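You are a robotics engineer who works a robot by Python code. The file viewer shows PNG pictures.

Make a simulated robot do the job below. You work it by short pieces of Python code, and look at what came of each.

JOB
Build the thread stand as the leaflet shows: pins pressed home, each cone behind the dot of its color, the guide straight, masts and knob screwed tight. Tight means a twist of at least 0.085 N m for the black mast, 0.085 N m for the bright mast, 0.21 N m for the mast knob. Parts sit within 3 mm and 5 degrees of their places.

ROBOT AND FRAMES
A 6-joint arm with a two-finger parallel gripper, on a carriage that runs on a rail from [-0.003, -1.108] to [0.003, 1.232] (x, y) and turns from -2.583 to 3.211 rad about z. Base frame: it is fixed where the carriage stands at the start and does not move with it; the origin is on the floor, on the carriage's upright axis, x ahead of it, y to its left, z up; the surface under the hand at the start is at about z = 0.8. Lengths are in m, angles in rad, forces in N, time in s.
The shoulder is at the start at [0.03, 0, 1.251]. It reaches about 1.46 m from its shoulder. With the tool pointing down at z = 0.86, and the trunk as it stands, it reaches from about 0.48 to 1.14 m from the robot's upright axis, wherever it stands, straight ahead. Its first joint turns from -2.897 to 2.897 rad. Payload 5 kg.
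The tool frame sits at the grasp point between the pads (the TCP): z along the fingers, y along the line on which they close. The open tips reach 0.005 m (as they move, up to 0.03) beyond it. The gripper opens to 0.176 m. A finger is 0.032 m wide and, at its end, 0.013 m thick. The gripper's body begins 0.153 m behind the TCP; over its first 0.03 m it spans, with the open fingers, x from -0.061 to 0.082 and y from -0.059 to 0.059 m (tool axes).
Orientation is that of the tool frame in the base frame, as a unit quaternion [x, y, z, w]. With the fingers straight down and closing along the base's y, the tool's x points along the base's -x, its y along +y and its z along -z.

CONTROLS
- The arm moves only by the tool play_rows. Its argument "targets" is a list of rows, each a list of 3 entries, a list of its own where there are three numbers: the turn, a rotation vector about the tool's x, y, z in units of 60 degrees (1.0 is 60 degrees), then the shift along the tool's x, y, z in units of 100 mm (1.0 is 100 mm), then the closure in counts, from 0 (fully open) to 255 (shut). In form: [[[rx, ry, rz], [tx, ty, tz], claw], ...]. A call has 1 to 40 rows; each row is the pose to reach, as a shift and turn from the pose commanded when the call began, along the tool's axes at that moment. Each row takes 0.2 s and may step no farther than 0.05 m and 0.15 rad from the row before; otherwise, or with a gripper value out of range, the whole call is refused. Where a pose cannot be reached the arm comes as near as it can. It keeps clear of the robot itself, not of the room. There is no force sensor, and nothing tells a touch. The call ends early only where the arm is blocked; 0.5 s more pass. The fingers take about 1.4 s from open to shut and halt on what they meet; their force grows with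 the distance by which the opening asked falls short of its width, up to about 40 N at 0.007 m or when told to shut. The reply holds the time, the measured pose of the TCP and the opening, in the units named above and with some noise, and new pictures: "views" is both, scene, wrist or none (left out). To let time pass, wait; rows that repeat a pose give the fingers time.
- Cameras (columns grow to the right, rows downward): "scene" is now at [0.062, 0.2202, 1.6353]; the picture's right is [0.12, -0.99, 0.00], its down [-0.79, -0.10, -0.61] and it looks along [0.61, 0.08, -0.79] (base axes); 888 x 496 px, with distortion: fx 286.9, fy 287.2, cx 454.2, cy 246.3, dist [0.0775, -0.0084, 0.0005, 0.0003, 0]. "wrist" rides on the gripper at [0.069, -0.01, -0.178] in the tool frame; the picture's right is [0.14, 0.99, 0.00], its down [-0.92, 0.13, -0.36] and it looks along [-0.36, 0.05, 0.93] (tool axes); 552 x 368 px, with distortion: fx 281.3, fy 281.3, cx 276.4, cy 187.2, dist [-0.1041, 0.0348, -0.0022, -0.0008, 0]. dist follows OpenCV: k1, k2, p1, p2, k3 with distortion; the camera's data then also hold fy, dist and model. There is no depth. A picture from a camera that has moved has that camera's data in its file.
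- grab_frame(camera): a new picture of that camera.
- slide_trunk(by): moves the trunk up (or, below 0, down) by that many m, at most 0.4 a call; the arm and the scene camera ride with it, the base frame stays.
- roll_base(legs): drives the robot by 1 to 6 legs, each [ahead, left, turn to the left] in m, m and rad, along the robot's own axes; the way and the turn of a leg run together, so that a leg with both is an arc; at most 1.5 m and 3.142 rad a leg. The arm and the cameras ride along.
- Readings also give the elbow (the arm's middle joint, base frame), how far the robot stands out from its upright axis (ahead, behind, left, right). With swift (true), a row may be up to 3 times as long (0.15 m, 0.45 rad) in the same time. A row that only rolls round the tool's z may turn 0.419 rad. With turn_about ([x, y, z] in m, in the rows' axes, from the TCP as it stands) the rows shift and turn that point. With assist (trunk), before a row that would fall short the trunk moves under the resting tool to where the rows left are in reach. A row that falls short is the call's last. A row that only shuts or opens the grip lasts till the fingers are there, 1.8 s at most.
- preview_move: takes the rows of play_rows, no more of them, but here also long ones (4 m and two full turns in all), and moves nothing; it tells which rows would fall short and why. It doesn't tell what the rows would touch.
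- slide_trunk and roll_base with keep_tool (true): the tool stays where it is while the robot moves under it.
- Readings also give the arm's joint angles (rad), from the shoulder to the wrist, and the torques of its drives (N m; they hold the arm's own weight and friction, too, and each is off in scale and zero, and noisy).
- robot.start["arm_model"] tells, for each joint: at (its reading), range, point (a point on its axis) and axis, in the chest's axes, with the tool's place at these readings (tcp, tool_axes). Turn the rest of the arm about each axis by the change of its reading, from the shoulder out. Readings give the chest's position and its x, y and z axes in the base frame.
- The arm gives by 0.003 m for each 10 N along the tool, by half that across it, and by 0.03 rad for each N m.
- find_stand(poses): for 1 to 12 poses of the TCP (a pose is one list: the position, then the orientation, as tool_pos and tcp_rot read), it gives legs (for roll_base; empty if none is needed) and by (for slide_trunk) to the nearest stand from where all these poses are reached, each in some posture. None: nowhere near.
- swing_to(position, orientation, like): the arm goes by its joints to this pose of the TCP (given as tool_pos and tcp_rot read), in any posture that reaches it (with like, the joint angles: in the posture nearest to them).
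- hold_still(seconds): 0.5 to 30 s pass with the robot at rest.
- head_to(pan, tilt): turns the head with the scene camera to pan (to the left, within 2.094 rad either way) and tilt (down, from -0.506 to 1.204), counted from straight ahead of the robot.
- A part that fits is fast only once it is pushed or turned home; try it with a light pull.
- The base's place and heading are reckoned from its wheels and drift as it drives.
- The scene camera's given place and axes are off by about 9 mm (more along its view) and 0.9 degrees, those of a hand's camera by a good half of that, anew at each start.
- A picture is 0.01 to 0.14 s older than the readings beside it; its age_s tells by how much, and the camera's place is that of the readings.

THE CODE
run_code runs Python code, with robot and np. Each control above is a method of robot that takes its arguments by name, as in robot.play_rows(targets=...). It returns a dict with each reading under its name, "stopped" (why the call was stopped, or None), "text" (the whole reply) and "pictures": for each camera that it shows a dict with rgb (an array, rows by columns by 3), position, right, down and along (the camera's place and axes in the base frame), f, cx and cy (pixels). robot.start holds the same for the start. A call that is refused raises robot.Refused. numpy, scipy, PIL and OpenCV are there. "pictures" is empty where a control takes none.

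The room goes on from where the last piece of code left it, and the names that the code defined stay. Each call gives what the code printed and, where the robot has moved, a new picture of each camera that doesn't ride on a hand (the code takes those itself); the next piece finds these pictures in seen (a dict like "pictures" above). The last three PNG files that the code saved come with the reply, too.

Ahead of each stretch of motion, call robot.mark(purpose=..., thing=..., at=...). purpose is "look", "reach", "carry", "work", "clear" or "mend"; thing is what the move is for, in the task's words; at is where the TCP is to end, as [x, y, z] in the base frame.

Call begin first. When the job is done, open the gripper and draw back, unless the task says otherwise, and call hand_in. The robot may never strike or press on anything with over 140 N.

Request:
begin()

```text
The code runs in /workdir/runs/start0.
clock: 0.0
tool_pos: [0.6268, -0.2675, 1.0468]
tcp_rot: [0.0, 1.0, -0.001, 0.001]
gripper_width: 0.1759
joint angles: [0.421, 0.574, 0.0, 2.07, 0.0, 0.497, -0.421]
joint torques: [1.1, -51.64, 1.16, -9.96, 0.18, 0.24, -0.2]
elbow: [0.3874, -0.1588, 1.7691]
trunk travel left (down, up): [-0.218, 0.132]
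robot x, y, heading: [-0.0004, -0.0013, -0.001]
stands out: [0.697, 0.247, 1.462, 1.339]
chest position: [-0.0002, -0.0002, 1.2512]
chest axes: [[1.0, 0.0, 0.0], [0.0, 1.0, 0.0], [0.0, 0.0, 1.0]]
head pan, tilt: [0.124, 0.913]
at 0 s; pictures: scene
```

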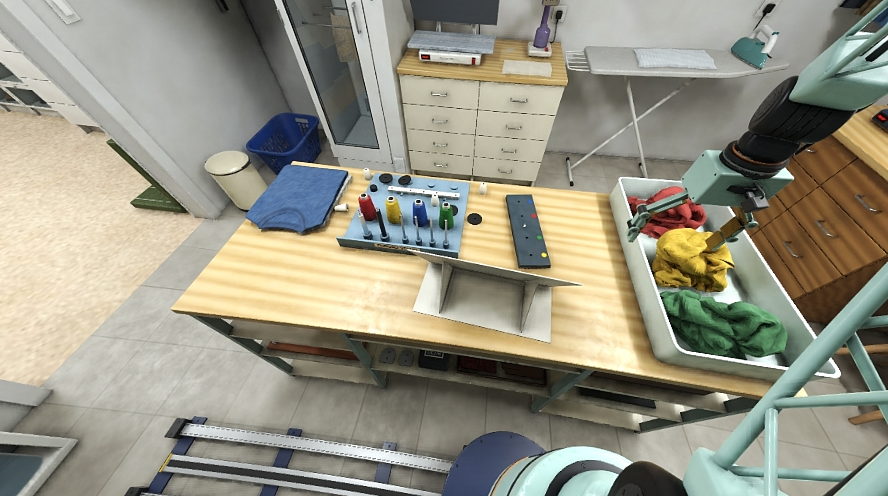

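```python
import numpy as np, cv2
from PIL import Image
s=robot.start
for k,v in s.items():
    if k!='pictures': print(k,':',v)
for k,p in s['pictures'].items():
    print(k,{a:b for a,b in p.items() if a!='rgb'})
im=s['pictures']['scene']['rgb']
Image.fromarray(im[150:360,310:610]).resize((1500,1050),Image.LANCZOS).save('a.png')
w=robot.grab_frame(camera='wrist')
Image.fromarray(w['pictures']['wrist']['rgb']).save('w.png')
print({a:b for a,b in w['pictures']['wrist'].items() if a!='rgb'})
```

```text
stopped : None
text : clock: 0.0
tool_pos: [0.6268, -0.2675, 1.0468]
tcp_rot: [0.0, 1.0, -0.001, 0.001]
gripper_width: 0.1759
joint angles: [0.421, 0.574, 0.0, 2.07, 0.0, 0.497, -0.421]
joint torques: [1.1, -51.64, 1.16, -9.96, 0.18, 0.24, -0.2]
elbow: [0.3874, -0.1588, 1.7691]
trunk travel left (down, up): [-0.218, 0.132]
robot x, y, heading: [-0.0004, -0.0013, -0.001]
stands out: [0.697, 0.247, 1.462, 1.339]
chest position: [-0.0002, -0.0002, 1.2512]
chest axes: [[1.0, 0.0, 0.0], [0.0, 1.0, 0.0], [0.0, 0.0, 1.0]]
head pan, tilt: [0.124, 0.913]
clock : 0.0
tool_pos : [0.6268, -0.2675, 1.0468]
tcp_rot : [0.0, 1.0, -0.001, 0.001]
gripper_width : 0.1759
joint angles : [0.421, 0.574, 0.0, 2.07, 0.0, 0.497, -0.421]
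joint torques : [1.1, -51.64, 1.16, -9.96, 0.18, 0.24, -0.2]
elbow : [0.3874, -0.1588, 1.7691]
trunk travel left (down, up) : [-0.218, 0.132]
robot x, y, heading : [-0.0004, -0.0013, -0.001]
stands out : [0.697, 0.247, 1.462, 1.339]
chest position : [-0.0002, -0.0002, 1.2512]
chest axes : [[1.0, 0.0, 0.0], [0.0, 1.0, 0.0], [0.0, 0.0, 1.0]]
head pan, tilt : [0.124, 0.913]
arm_model : {'at': [0.41993, 0.57439, 0.0, 2.07014, 0.00017, 0.49672, -0.42028], 'range': [[-2.86234, 2.86234], [-1.46608, 2.05949], [0.0, 0.0], [0.03491, 2.56563], [-2.86234, 2.86234], [-2.00713, 2.00713], [-3.00197, 3.00197]], 'point': [[0.03, 0.0, -0.178], [0.03, 0.0, 0.0], [0.1267, -0.0432, 0.1636], [0.3868, -0.1593, 0.5209], [0.4885, -0.2047, 0.41], [0.6277, -0.2669, 0.1289], [0.6278, -0.2669, 0.0589]], 'axis': [[0.0, 0.0, -1.0], [0.4077, 0.9131, 0.0], [0.0, 0.0, 0.0], [0.4077, 0.9131, 0.0], [0.4354, -0.1944, -0.879], [0.4079, 0.913, 0.0001], [0.0004, 0.0, -1.0]], 'slides': [False, False, False, False, False, False, False], 'tcp': [0.6279, -0.2669, -0.2041], 'tool_axes': [[-1.0, -0.0001, -0.0004], [-0.0001, 1.0, 0.0], [0.0004, 0.0, -1.0]]}
scene {'position': array([0.062 , 0.2202, 1.6353]), 'right': array([ 0.1238, -0.9923,  0.    ]), 'down': array([-0.7851, -0.098 , -0.6116]), 'along': array([ 0.6069,  0.0757, -0.7912]), 'f': 286.9, 'cx': 454.2, 'cy': 246.3, 'fy': 287.2, 'dist': array([ 0.0775, -0.0084,  0.0005,  0.0003,  0.    ]), 'model': 'radial', 'age_s': 0.023}
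wrist {'position': array([ 0.5587, -0.276 ,  1.2252]), 'right': array([-1.390e-01,  9.903e-01,  4.000e-04]), 'down': array([0.9233, 0.1296, 0.3616]), 'along': array([ 0.358 ,  0.0506, -0.9324]), 'f': 281.3, 'cx': 276.4, 'cy': 187.2, 'fy': 281.3, 'dist': array([-0.1041,  0.0348, -0.0022, -0.0008,  0.    ]), 'model': 'radial', 'age_s': 0.043}
{'position': array([ 0.5587, -0.276 ,  1.2252]), 'right': array([-1.390e-01,  9.903e-01,  4.000e-04]), 'down': array([0.9233, 0.1296, 0.3616]), 'along': array([ 0.358 ,  0.0506, -0.9324]), 'f': 281.3, 'cx': 276.4, 'cy': 187.2, 'fy': 281.3, 'dist': array([-0.1041,  0.0348, -0.0022, -0.0008,  0.    ]), 'model': 'radial', 'age_s': 0.043}
at 0 s; pictures: a.png, w.png
```

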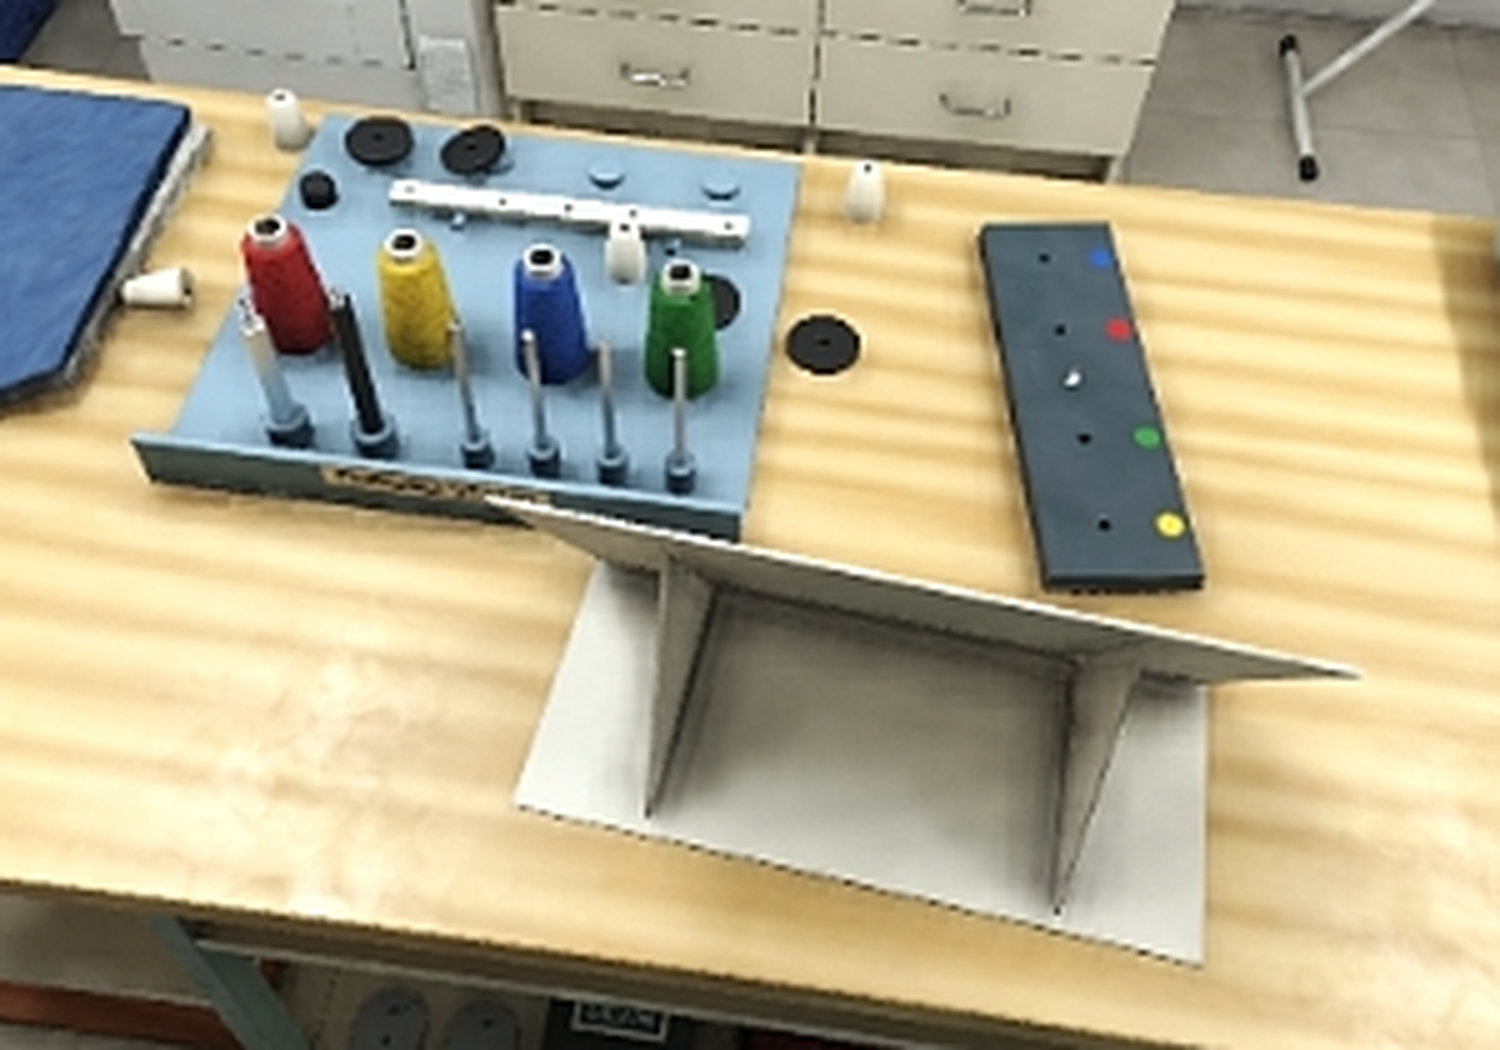

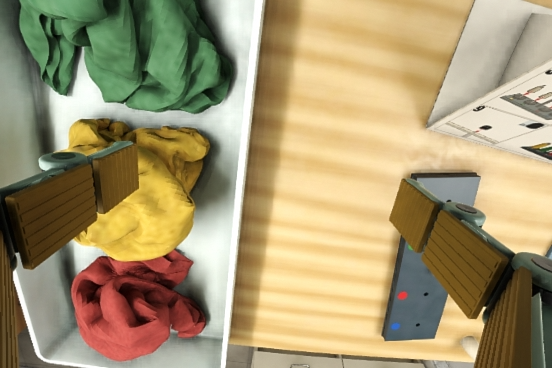

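```python
from scipy.spatial.transform import Rotation as Rot, Slerp
np.set_printoptions(precision=4,suppress=True,linewidth=150)
def K(p): return np.array([[p['f'],0,p['cx']],[0,p['fy'],p['cy']],[0,0,1.]])
def Rc(p):
    M=np.array([p['right'],p['down'],p['along']],float).T
    u,_,vt=np.linalg.svd(M); return u@vt
def ray(p,uv):
    uv=np.array(uv,float).reshape(-1,1,2)
    n=cv2.undistortPointsIter(uv,K(p),np.array(p['dist'],float),None,None,(3,100,1e-10)).reshape(-1,2)
    d=np.c_[n,np.ones(len(n))]@Rc(p).T
    return d/np.linalg.norm(d,axis=1,keepdims=True)
def onz(p,uv,z):
    d=ray(p,uv); o=np.array(p['position']); t=(z-o[2])/d[:,2]
    return (o+d*t[:,None]).squeeze()
def proj(p,X):
    X=np.array(X,float).reshape(-1,3); Y=(X-p['position'])@Rc(p)
    return cv2.projectPoints(Y,np.zeros(3),np.zeros(3),K(p),np.array(p['dist'],float))[0].reshape(-1,2).squeeze()
def crop(p,box,sc,name,grid=None):
    im=p['rgb'] if isinstance(p,dict) else p
    x0,y0,x1,y1=box
    I=Image.fromarray(np.clip(im[y0:y1,x0:x1],0,255).astype(np.uint8)).resize((int((x1-x0)*sc),int((y1-y0)*sc)),Image.BICUBIC)
    if grid:
        from PIL import ImageDraw
        d=ImageDraw.Draw(I)
        for x in range((x0//grid+1)*grid,x1,grid):
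            d.line([((x-x0+.5)*sc,0),((x-x0+.5)*sc,8)],fill=(255,0,0)); d.text(((x-x0+.5)*sc+2,8),str(x),fill=(255,0,0))
        for y in range((y0//grid+1)*grid,y1,grid):
            d.line([(0,(y-y0+.5)*sc),(8,(y-y0+.5)*sc)],fill=(255,0,0)); d.text((10,(y-y0+.5)*sc-5),str(y),fill=(255,0,0))
    I.save(name); return I
S0=robot.start['pictures']['scene']
def c5(x,y): return (310+x/5-.4,150+y/5-.4)
pts={'base FL':(980,226,.815),'base FR':(1110,224,.815),'base NL':(1043,578,.815),'base NR':(1203,576,.815),
'h1':(1044,259,.815),'h2':(1060,330,.815),'mast':(1072,377,.815),'h3':(1084,438,.815),'h4':(1104,524,.815),
'tray FL':(325,115,.803),'tray FR':(800,165,.803),'tray NR':(740,540,.8),'tray NL':(152,482,.8),
'leaf NL':(517,805,.8),'leaf NR':(1200,965,.8),'leaf FR':(1208,686,.8),'leaf FL':(597,563,.8),
'disc table':(823,343,.803),'disc2':(710,302,.805),'disc3':(474,149,.81),'disc4':(379,139,.81),'knob':(318,192,.81),
'ins1':(865,210,.8),'ins2':(626,270,.803),'ins3':(290,135,.8),'ins4':(158,290,.812),
'red':(300,328,.803),'yellow':(420,343,.803),'blue':(553,360,.803),'green':(682,374,.803),
'bright':(291,432,.803),'black':(377,443,.803),'p1':(478,458,.803),'p2':(545,466,.803),'p3':(612,474,.803),'p4':(681,482,.803),
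'guideL':(392,190,.82),'guideR':(748,226,.82)}
for k,(x,y,z) in pts.items(): print(k,onz(S0,c5(x,y),z))
for z in (0.9,0.95,1.0,1.05): print(z,onz(S0,c5(487,497),z),onz(S0,c5(1360,676),z))
W0=w['pictures']['wrist']
crop(W0,(380,0,552,200),5,'w.png',20)
```

```text
base FL [0.987  0.1195 0.815 ]
base FR [1.0019 0.0128 0.815 ]
base NL [0.6373 0.0711 0.815 ]
base NR [ 0.6527 -0.0363  0.815 ]
h1 [0.9535 0.0672 0.815 ]
h2 [0.8747 0.0555 0.815 ]
mast [0.826  0.0473 0.815 ]
h3 [0.7662 0.0399 0.815 ]
h4 [0.6888 0.0283 0.815 ]
tray FL [1.0731 0.7087 0.803 ]
tray FR [1.0605 0.2764 0.803 ]
tray NR [0.6537 0.2818 0.8   ]
tray NL [0.6527 0.713  0.8   ]
leaf NL [0.4353 0.3964 0.8   ]
leaf NR [ 0.3889 -0.0162  0.8   ]
leaf FR [ 0.5755 -0.0371  0.8   ]
leaf FL [0.6215 0.3795 0.8   ]
disc table [0.8497 0.2386 0.803 ]
disc2 [0.8818 0.3331 0.805 ]
disc3 [1.0369 0.5628 0.81  ]
disc4 [1.039  0.6485 0.81  ]
knob [0.9641 0.6812 0.81  ]
ins1 [1.0124 0.2158 0.8   ]
ins2 [0.9117 0.407  0.803 ]
ins3 [1.0453 0.7331 0.8   ]
ins4 [0.8314 0.771  0.812 ]
red [0.8136 0.6525 0.803 ]
yellow [0.8099 0.5547 0.803 ]
blue [0.8053 0.4473 0.803 ]
green [0.8033 0.3449 0.803 ]
bright [0.7087 0.627  0.803 ]
black [0.7064 0.5609 0.803 ]
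p1 [0.7016 0.4832 0.803 ]
p2 [0.7004 0.4325 0.803 ]
p3 [0.6991 0.3821 0.803 ]
p4 [0.698  0.3306 0.803 ]
guideL [0.964  0.6151 0.82  ]
guideR [0.9583 0.3111 0.82  ]
0.9 [0.5964 0.4395 0.9   ] [ 0.5322 -0.0925  0.9   ]
0.95 [0.5601 0.4246 0.95  ] [ 0.5002 -0.0713  0.95  ]
1.0 [0.5237 0.4097 1.    ] [ 0.4683 -0.05    1.    ]
1.05 [0.4874 0.3948 1.05  ] [ 0.4363 -0.0287  1.05  ]
at 0 s; pictures: w.png
```

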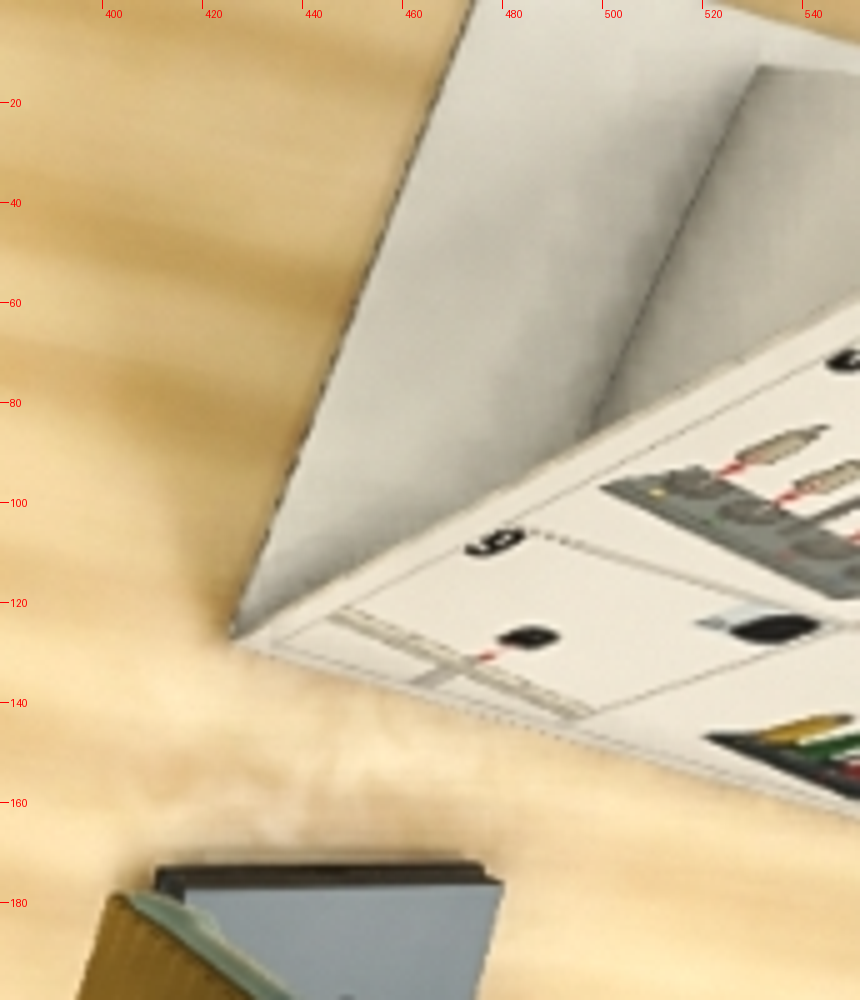

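```python
print(w.keys()); print(w['text'])
L=[robot.grab_frame(camera='wrist') for i in range(6)]
for l in L: print(l.get('tool_pos'),l.get('tcp_rot'),l.get('joint angles'),l['pictures']['wrist']['position'],l['pictures']['wrist']['along'],l['pictures']['wrist']['right'])
A=np.array([l['pictures']['wrist']['rgb'] for l in L],float); print(A.std(0).mean())
LS=[robot.grab_frame(camera='scene') for i in range(8)]
AS=np.array([l['pictures']['scene']['rgb'] for l in LS],float); print(AS.std(0).mean())
S0=dict(S0); S0['rgb']=AS.mean(0)
crop(S0,(325,155,505,265),8,'a.png',10)
q=[0,1,0,0]
print(robot.find_stand(poses=[[1.045,0.733,0.82]+q,[0.95,0.067,1.0]+q,[0.69,0.03,0.85]+q,[0.83,0.05,1.2]+q,[1.045,0.733,0.95]+q]))
```

```text
dict_keys(['stopped', 'text', 'taken', 'pictures'])
taken
None None None [ 0.5587 -0.276   1.2252] [ 0.358   0.0506 -0.9324] [-0.139   0.9903  0.0004]
None None None [ 0.5587 -0.276   1.2252] [ 0.358   0.0506 -0.9324] [-0.139   0.9903  0.0004]
None None None [ 0.5587 -0.276   1.2252] [ 0.358   0.0506 -0.9324] [-0.139   0.9903  0.0004]
None None None [ 0.5587 -0.276   1.2252] [ 0.358   0.0506 -0.9324] [-0.139   0.9903  0.0004]
None None None [ 0.5587 -0.276   1.2252] [ 0.358   0.0506 -0.9324] [-0.139   0.9903  0.0004]
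None None None [ 0.5587 -0.276   1.2252] [ 0.358   0.0506 -0.9324] [-0.139   0.9903  0.0004]
8.555503033375805
0.7103245301402571
{'stopped': None, 'text': 'legs: [[0.0011, 0.4476, 0.0]]\nby: 0.0', 'legs': [[0.0011, 0.4476, 0.0]], 'by': 0.0, 'pictures': {}}
at 0 s; pictures: scene, a.png
```

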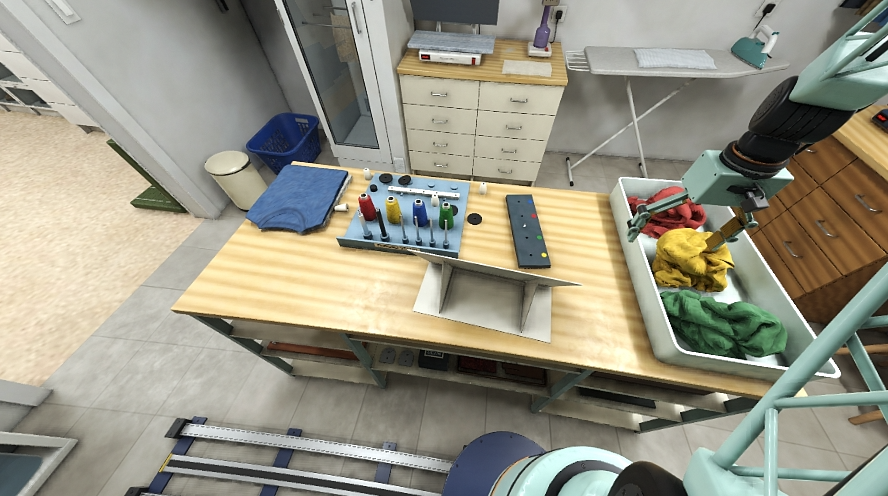

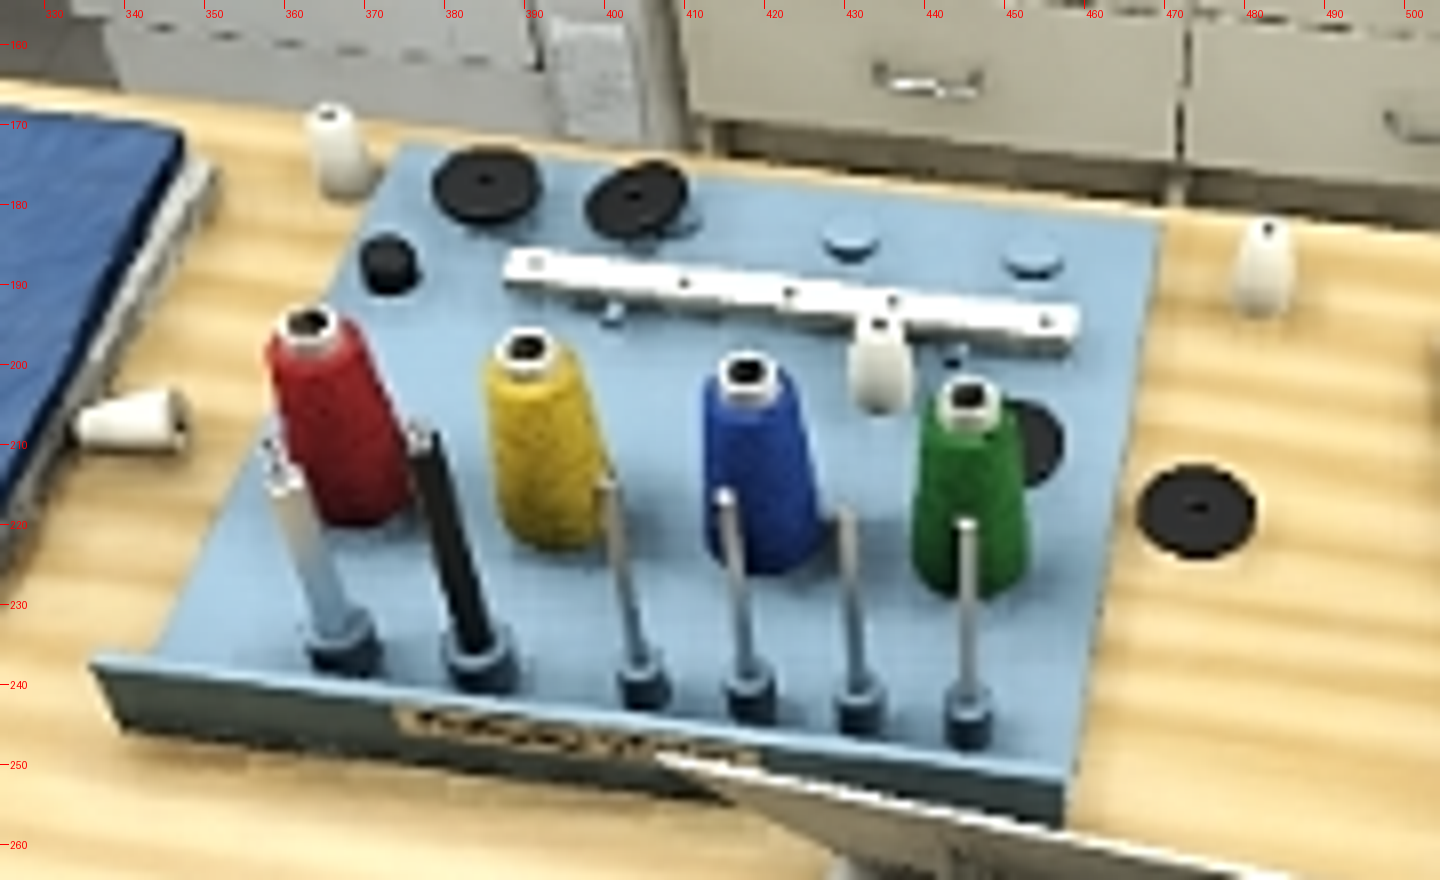

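```python
def avg(cam='wrist',n=12):
    L=[robot.grab_frame(camera=cam)['pictures'][cam] for i in range(n)]
    p=dict(L[-1]); p['rgb']=np.mean([l['rgb'] for l in L],0)
    for k in('position','right','down','along'): p[k]=np.mean([l[k] for l in L],0)
    return p
def save(p,name,sc=2,grid=None):
    h,w_=p['rgb'].shape[:2]; return crop(p,(0,0,w_,h),sc,name,grid)
VW={}
VW['start']=avg()
robot.mark(purpose='reach',thing='stand for the thread stand parts and the leaflet',at=[0.628,0.18,1.047])
r=robot.roll_base(legs=[[0.001,0.4476,0.0]])
print(r['text'])
VW['roll']=avg(); save(VW['roll'],'w.png',2,50)
S1=avg('scene',4)
```

```text
clock: 2.9
tool_pos: [0.6305, 0.1789, 1.0471]
tcp_rot: [-0.002, 1.0, 0.0, 0.0]
gripper_width: 0.1759
joint angles: [0.419, 0.574, 0.0, 2.07, -0.003, 0.496, -0.417]
joint torques: [1.12, -53.1, 1.54, -10.19, 0.08, 0.41, -0.19]
elbow: [0.3896, 0.2848, 1.7703]
trunk travel left (down, up): [-0.218, 0.132]
robot x, y, heading: [-0.0011, 0.4438, -0.001]
stands out: [0.697, 0.247, 1.019, 1.782]
chest position: [0.0007, 0.4437, 1.2507]
chest axes: [[1.0, 0.0035, 0.0], [-0.0035, 1.0, 0.0001], [0.0, -0.0001, 1.0]]
head pan, tilt: [0.124, 0.913]
at 3 s; pictures: scene, w.png
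```

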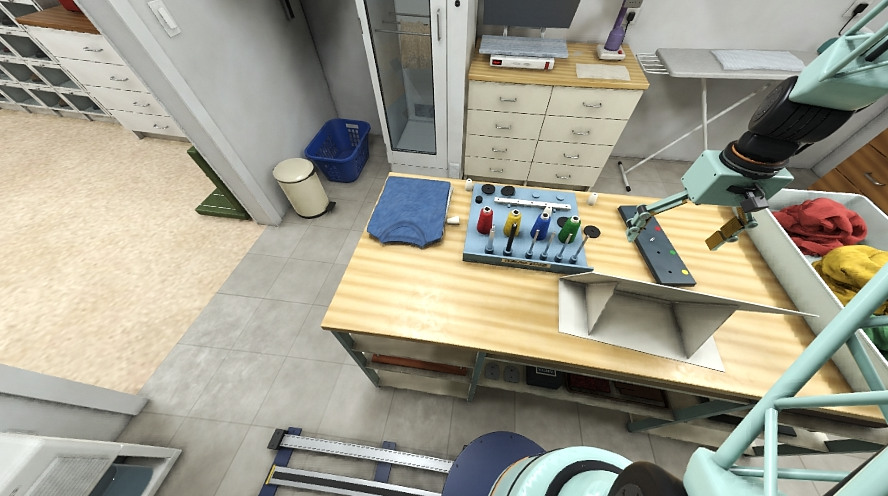

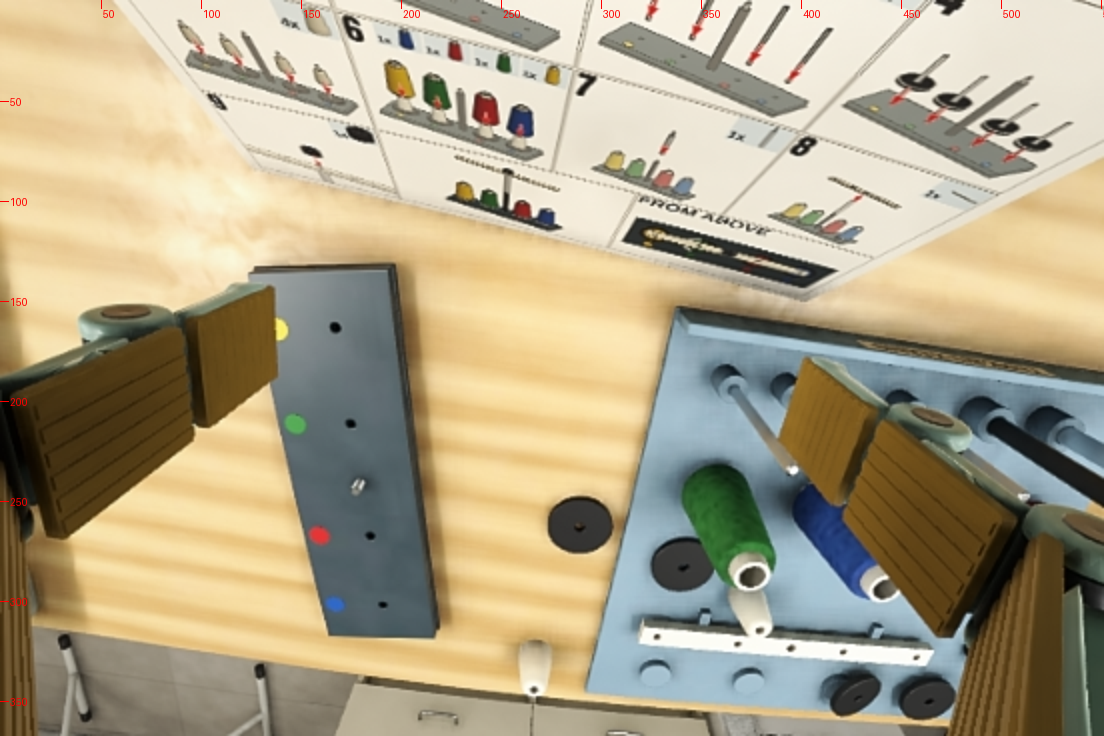

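```python
def Rq(q): return Rot.from_quat(q)
# nominal wrist camera mount from the start data
p0=robot.start['pictures']['wrist']
CMD={'p':np.array(r['tool_pos'],float),'R':Rq(r['tcp_rot']),'c':0}
LOG=[]
def rows_from(poses,about=None):
    P0,R0=CMD['p'],CMD['R']; rows=[]
    for p,R,c in poses:
        rv=(R0.inv()*R).as_rotvec()/(np.pi/3); t=R0.inv().apply(p-P0)/0.1
        rows.append([[float(x) for x in rv],[float(x) for x in t],float(c)])
    return rows
def play(poses,views='none',quiet=False,**kw):
    res=None
    for i in range(0,len(poses),40):
        ch=poses[i:i+40]
        res=robot.play_rows(targets=rows_from(ch),views=views,**kw)
        CMD['p'],CMD['R'],CMD['c']=np.array(ch[-1][0],float),ch[-1][1],ch[-1][2]
        LOG.append((dict(CMD),res))
        if res['stopped']: print('STOPPED',res['stopped'],res['text']); break
    global last; last=res
    if not quiet: rep(res)
    return res
def rep(res):
    e=np.array(res['tool_pos'])-CMD['p']; er=(Rq(res['tcp_rot'])*CMD['R'].inv()).as_rotvec()
    print('t',res['clock'],'pos',np.array(res['tool_pos']),'err mm',np.round(e*1e3,1),'mrad',np.round(er*1e3,1),'w',res['gripper_width'],'q',res['joint angles'],'tq',res['joint torques'])
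def path(wps,v=0.045,wv=0.14,blend=0.04,start=None,ease=True):
    """wps: list of (pos,Rot or None,claw or None). Smooth rows through them with rounded corners."""
    st=start or (CMD['p'],CMD['R'],CMD['c'])
    P=[np.array(st[0],float)];Rs=[st[1]];C=[st[2]]
    for p,R,c in wps:
        P.append(np.array(p,float) if p is not None else P[-1]);Rs.append(R if R is not None else Rs[-1]);C.append(c if c is not None else C[-1])
    n=len(P)-1; N=200
    u=np.linspace(0,n,n*N+1); P=np.array(P)
    pos=np.array([np.interp(u,range(n+1),P[:,k]) for k in range(3)]).T
    for i in range(1,n):
        a,b=P[i]-P[i-1],P[i+1]-P[i]; la,lb=np.linalg.norm(a),np.linalg.norm(b)
        if la<1e-6 or lb<1e-6: continue
        d=min(blend,la*.5,lb*.5); ua,ub=i-d/la,i+d/lb
        m=(u>=ua)&(u<=ub); uu=u[m]; t=np.where(uu<i,.5*(uu-ua)/(i-ua+1e-12),.5+.5*(uu-i)/(ub-i+1e-12))[:,None]
        pos[m]=(1-t)**2*(P[i]-a/la*d)+2*t*(1-t)*P[i]+t**2*(P[i]+b/lb*d)
    sl=Slerp(range(n+1),Rot.concatenate(Rs)); RR=sl(u); cc=np.interp(u,range(n+1),C)
    dp=np.linalg.norm(np.diff(pos,axis=0),axis=1); dr=(RR[:-1].inv()*RR[1:]).magnitude()
    ds=np.maximum(np.maximum(dp/v,dr/wv),np.abs(np.diff(cc))/36)+1e-9
    s=np.r_[0,np.cumsum(ds)]; T=s[-1]
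    k=max(1,int(np.ceil(T+(1.0 if ease and T>1.5 else 0))))
    st_=np.ones(k)
    if ease and k>=3: st_[0]=.55; st_[-1]=.45
    sk=np.cumsum(st_)/st_.sum()*T
    uk=np.clip(np.interp(sk,s,u),0,n)
    out=[(np.array([np.interp(x,u,pos[:,j]) for j in range(3)]),sl([x])[0],float(np.interp(x,u,cc))) for x in uk]
    out[-1]=(P[-1].copy(),Rs[-1],C[-1])
    return out
def go(wps,**kw):
    q=kw.pop('quiet',False)
    return play(path(wps,**kw),quiet=q)
def prev(wps,**kw):
    ps=path(wps,**kw); print(len(ps),robot.preview_move(targets=rows_from(ps[:40]))['text'])
def Rdown(yaw_deg=0,tilt_deg=0):
    # yaw about base z; tilt>0 leans the fingers toward the camera side (tool +x)
    return Rot.from_euler('z',yaw_deg,degrees=True)*Rq([0,1,0,0])*Rot.from_euler('y',tilt_deg,degrees=True)
Rm0=Rq(robot.start['tcp_rot']).inv().as_matrix()@Rc(p0); tm0=Rq(robot.start['tcp_rot']).inv().apply(p0['position']-np.array(robot.start['tool_pos']))
print(Rm0.T,tm0)
Rm1=Rq(r['tcp_rot']).inv().as_matrix()@Rc(VW['roll']); tm1=Rq(r['tcp_rot']).inv().apply(VW['roll']['position']-np.array(r['tool_pos']))
print(Rm1.T,tm1)
Rl=Rdown(-12,60); camp=np.array([0.745,0.15,1.17]); tl=camp-Rl.apply(tm0); print(tl,Rl.apply([0,0,1]))
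M=Rl.as_matrix()@Rm0; pp=dict(p0,position=camp,right=M[:,0],down=M[:,1],along=M[:,2])
print(proj(pp,[[0.5755,-0.037,.8],[0.6215,0.38,.8],[0.465,0.386,1.08],[0.417,-0.016,1.08]]))
prev([(tl,Rl,0)])
```

```text
[[ 0.1391  0.9903 -0.0026]
 [-0.924   0.1288 -0.36  ]
 [-0.3561  0.0525  0.933 ]] [ 0.0677 -0.0089 -0.1785]
[[ 0.1375  0.9905  0.0032]
 [-0.9234  0.1294 -0.3613]
 [-0.3583  0.0467  0.9324]] [ 0.0699 -0.01   -0.1771]
[0.6287 0.1838 1.0221] [-0.8471  0.1801 -0.5   ]
[[ 86.1607 264.5112]
 [387.4162 271.664 ]
 [446.7229  25.4903]
 [ 34.9044 -27.9299]]
9 every row is in reach
at 3 s; pictures: scene
```

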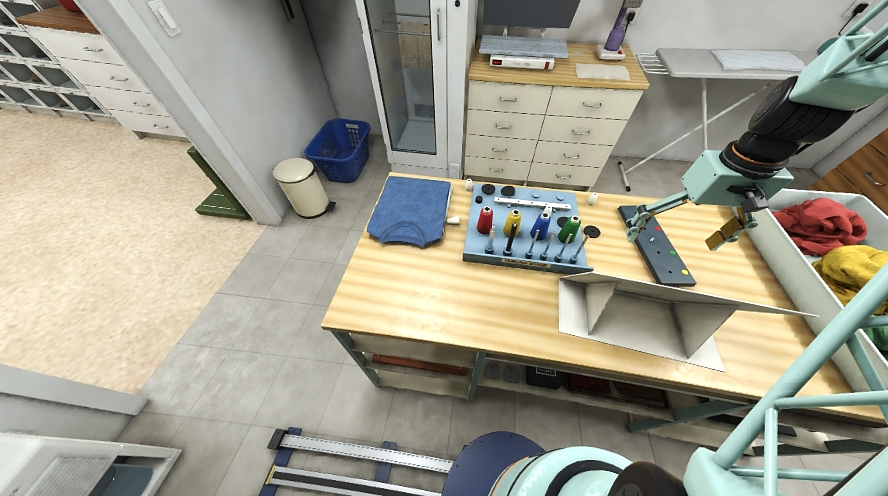

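```python
Rl=Rdown(-5,65); camp=np.array([0.755,0.15,1.16]); tl=camp-Rl.apply(tm0); print(tl,Rl.apply([0,0,1]))
M=Rl.as_matrix()@Rm0; pp=dict(p0,position=camp,right=M[:,0],down=M[:,1],along=M[:,2])
print(proj(pp,[[0.5755,-0.037,.8],[0.6215,0.38,.8],[0.465,0.386,1.08],[0.417,-0.016,1.08]]))
prev([(tl,Rl,0)])
robot.mark(purpose='look',thing='leaflet',at=list(map(float,tl)))
res=go([(tl,Rl,0)])
VW['leaf']=avg(n=24); save(VW['leaf'],'w.png',3)
```

```text
[0.6231 0.1704 1.0232] [-0.9029  0.079  -0.4226]
[[ 99.9079 264.5805]
 [404.3325 305.4868]
 [476.6273  56.2704]
 [ 96.8578  -8.5581]]
10 every row is in reach
t 5.5 pos [0.6216 0.17   1.0238] err mm [-1.5 -0.4  0.6] mrad [-3.8 -1.6 -0.5] w 0.1759 q [0.326, 1.117, 0.0, 1.325, -0.222, 1.815, -0.154] tq [1.05, -76.88, 1.69, -10.25, -0.41, 3.25, -0.19]
at 6 s; pictures: scene, w.png
```

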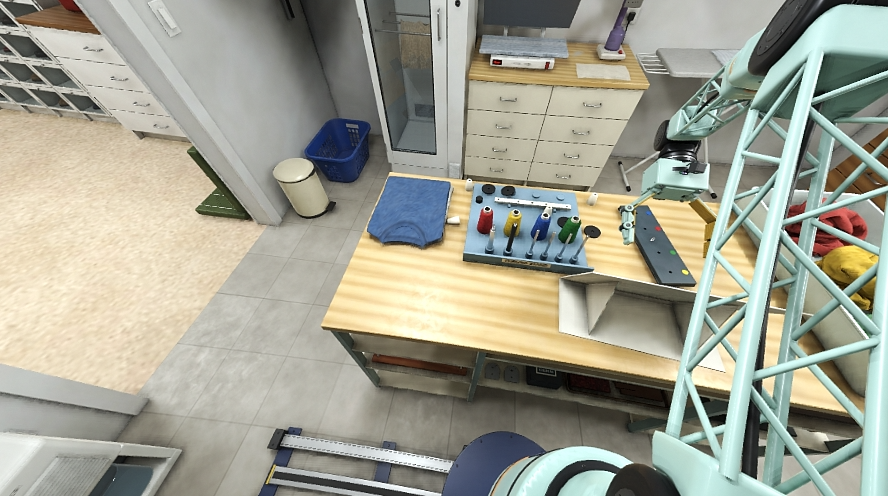

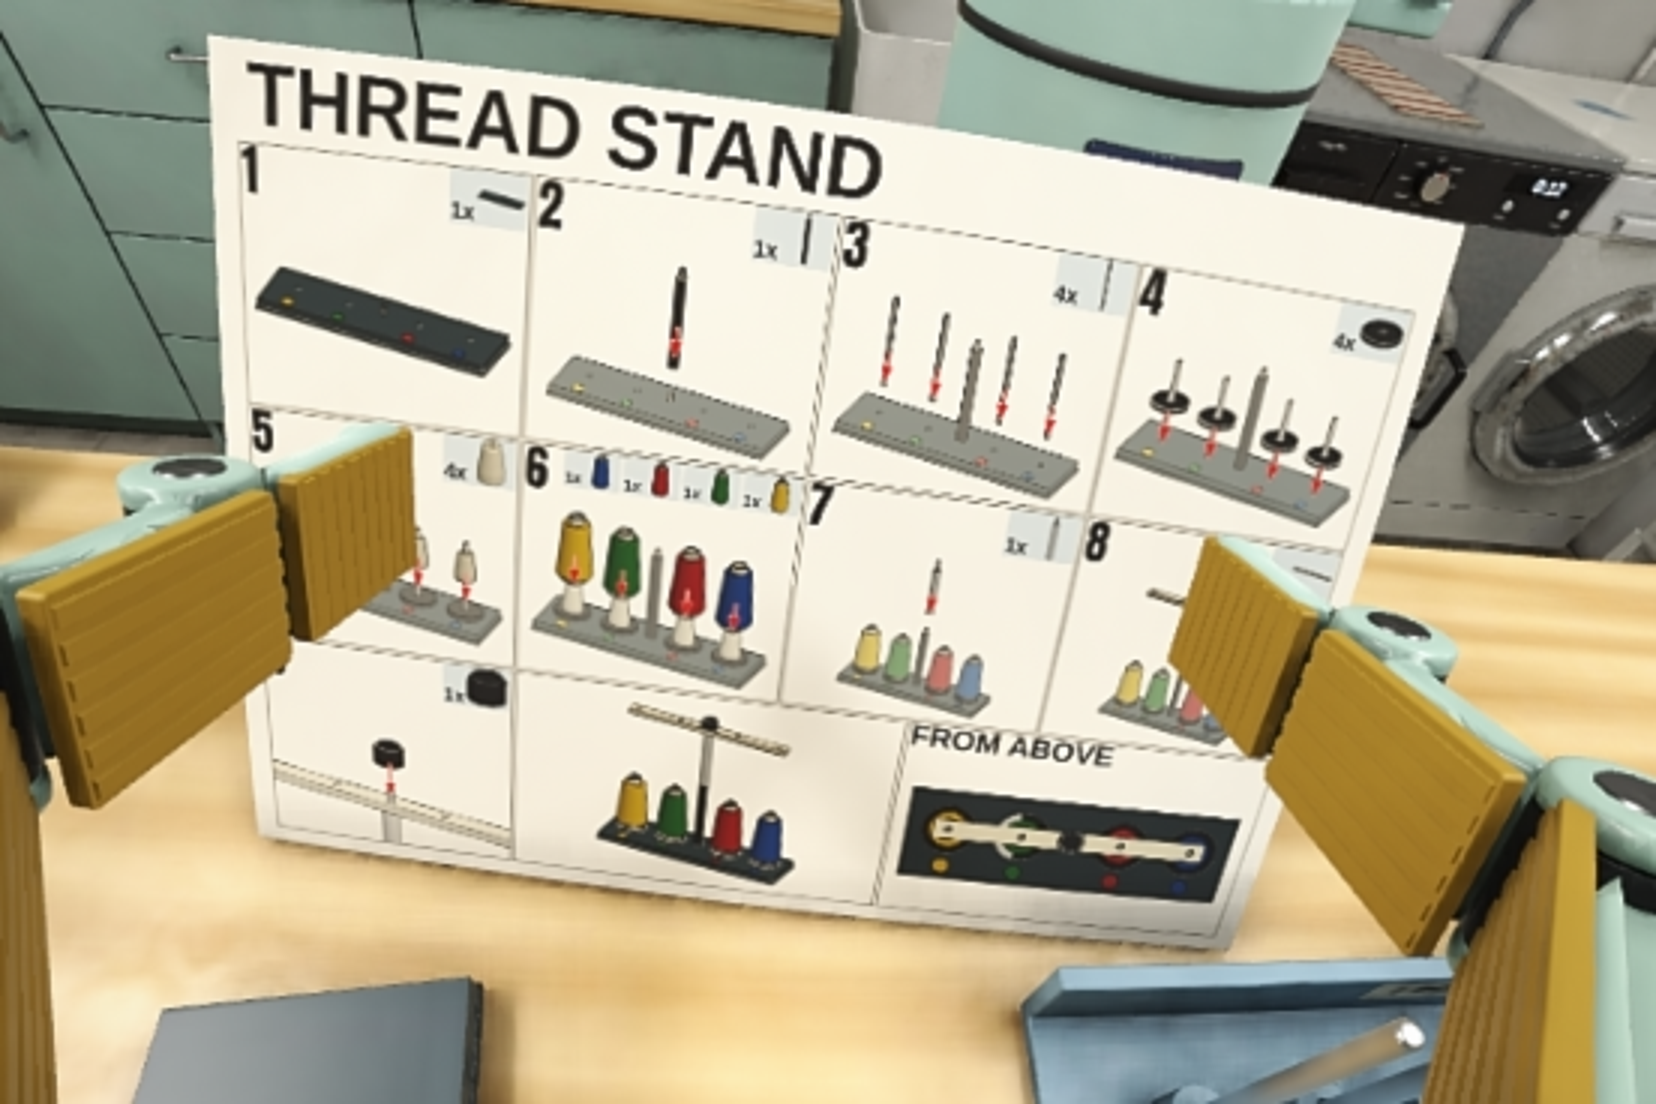

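```python
crop(VW['leaf'],(170,60,480,180),5,'a.png')
crop(VW['leaf'],(80,140,430,310),4.5,'b.png')
crop(VW['roll'],(80,0,552,150),3.4,'c.png')
for k in VW: print(k,VW[k]['position'],VW[k]['right'],VW[k]['along'])
print(res['text'])
```

```text
start [ 0.5587 -0.276   1.2252] [-0.139   0.9903  0.0004] [ 0.358   0.0506 -0.9324]
roll [0.5606 0.1686 1.2242] [-0.1415  0.99   -0.0032] [ 0.3581  0.0481 -0.9325]
leaf [0.7529 0.1505 1.1612] [0.0289 0.9919 0.1238] [-0.6829  0.1101 -0.7222]
clock: 5.5
tool_pos: [0.6216, 0.17, 1.0238]
tcp_rot: [0.038, 0.843, 0.022, -0.536]
gripper_width: 0.1759
joint angles: [0.326, 1.117, 0.0, 1.325, -0.222, 1.815, -0.154]
joint torques: [1.05, -76.88, 1.69, -10.25, -0.41, 3.25, -0.19]
elbow: [0.6034, 0.2534, 1.497]
joints allow a turn about the tool's z of: [3.142, -2.793]
trunk travel left (down, up): [-0.218, 0.132]
robot x, y, heading: [-0.0011, 0.4443, -0.001]
stands out: [0.985, 0.247, 1.019, 1.783]
chest position: [0.002, 0.4433, 1.2512]
chest axes: [[1.0, 0.0037, -0.0002], [-0.0037, 1.0, 0.0], [0.0002, 0.0, 1.0]]
head pan, tilt: [0.124, 0.913]
at 6 s; pictures: a.png, b.png, c.png
```

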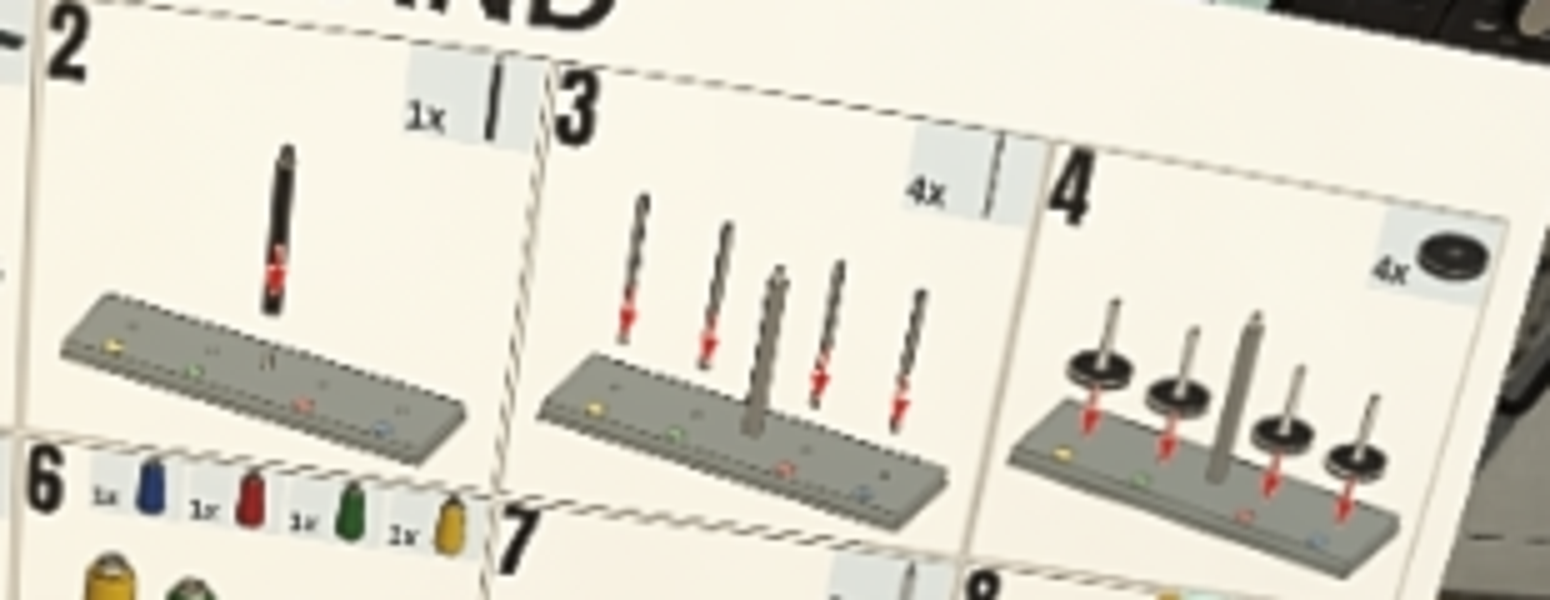

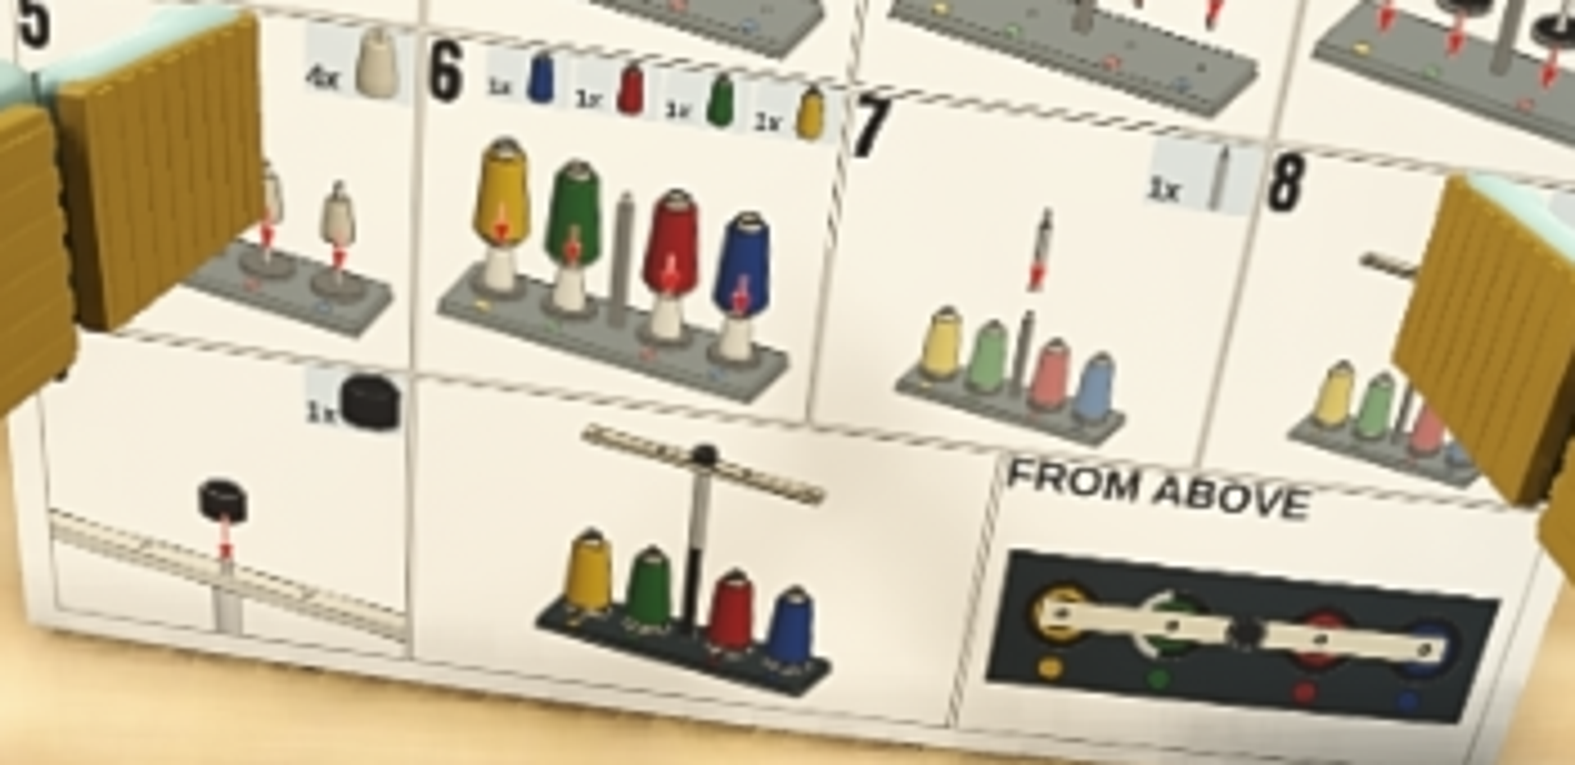

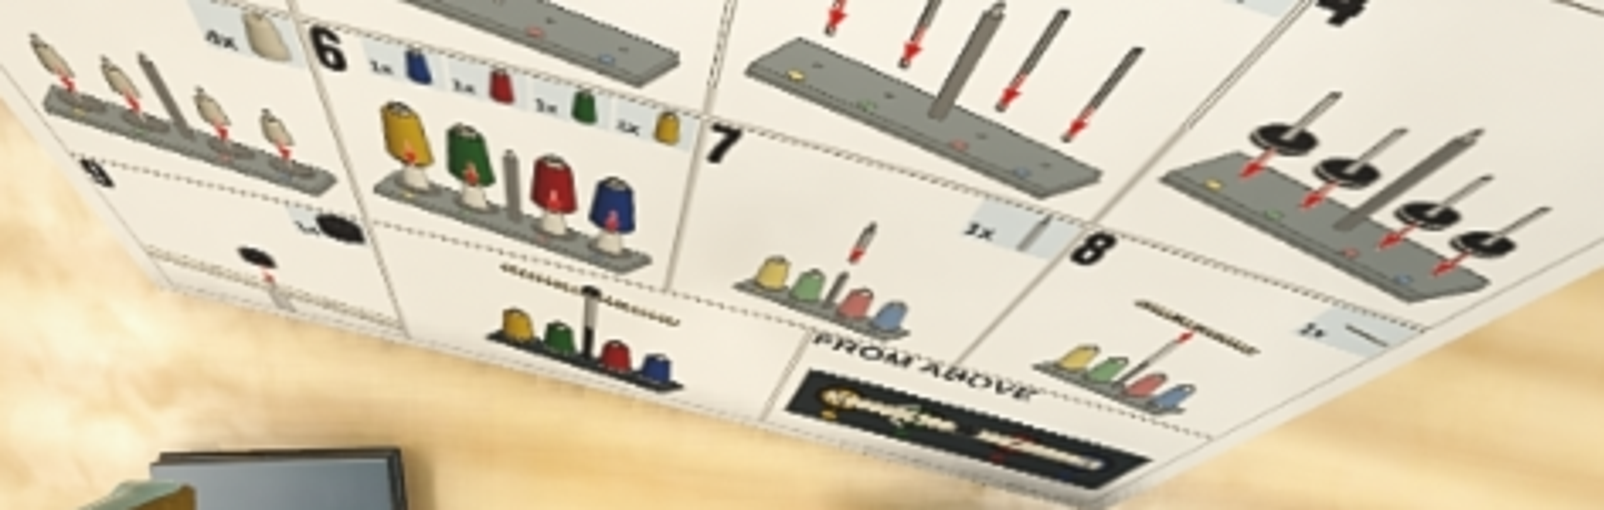

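```python
am=robot.start['arm_model']
Rt0=Rot.from_matrix(np.array(am['tool_axes']).T)
Rm=Rt0.inv().as_matrix()@Rc(p0); tm=np.array([0.069,-0.0095,-0.178])
def tool_of(p):
    R=Rot.from_matrix(Rc(p)@Rm.T); return np.array(p['position'])-R.apply(tm),R
for k in VW:
    t,R=tool_of(VW[k]); print(k,t,R.as_quat())
t,R=tool_of(VW['leaf']); print((t-CMD['p'])*1e3,(R*CMD['R'].inv()).as_rotvec()*1e3)
crop(VW['leaf'],(0,130,150,280),8,'a.png',10)
crop(VW['leaf'],(375,170,525,325),8,'b.png',10)
```

```text
start [ 0.6278 -0.2665  1.0472] [-0.      1.      0.      0.0002]
roll [0.6297 0.1776 1.0462] [-0.0013  1.     -0.0018  0.0003]
leaf [0.6228 0.1713 1.0227] [ 0.038   0.844   0.0229 -0.5344]
[-0.2683  0.8981 -0.4785] [-2.4618 -5.4203 -1.4166]
at 6 s; pictures: a.png, b.png
```

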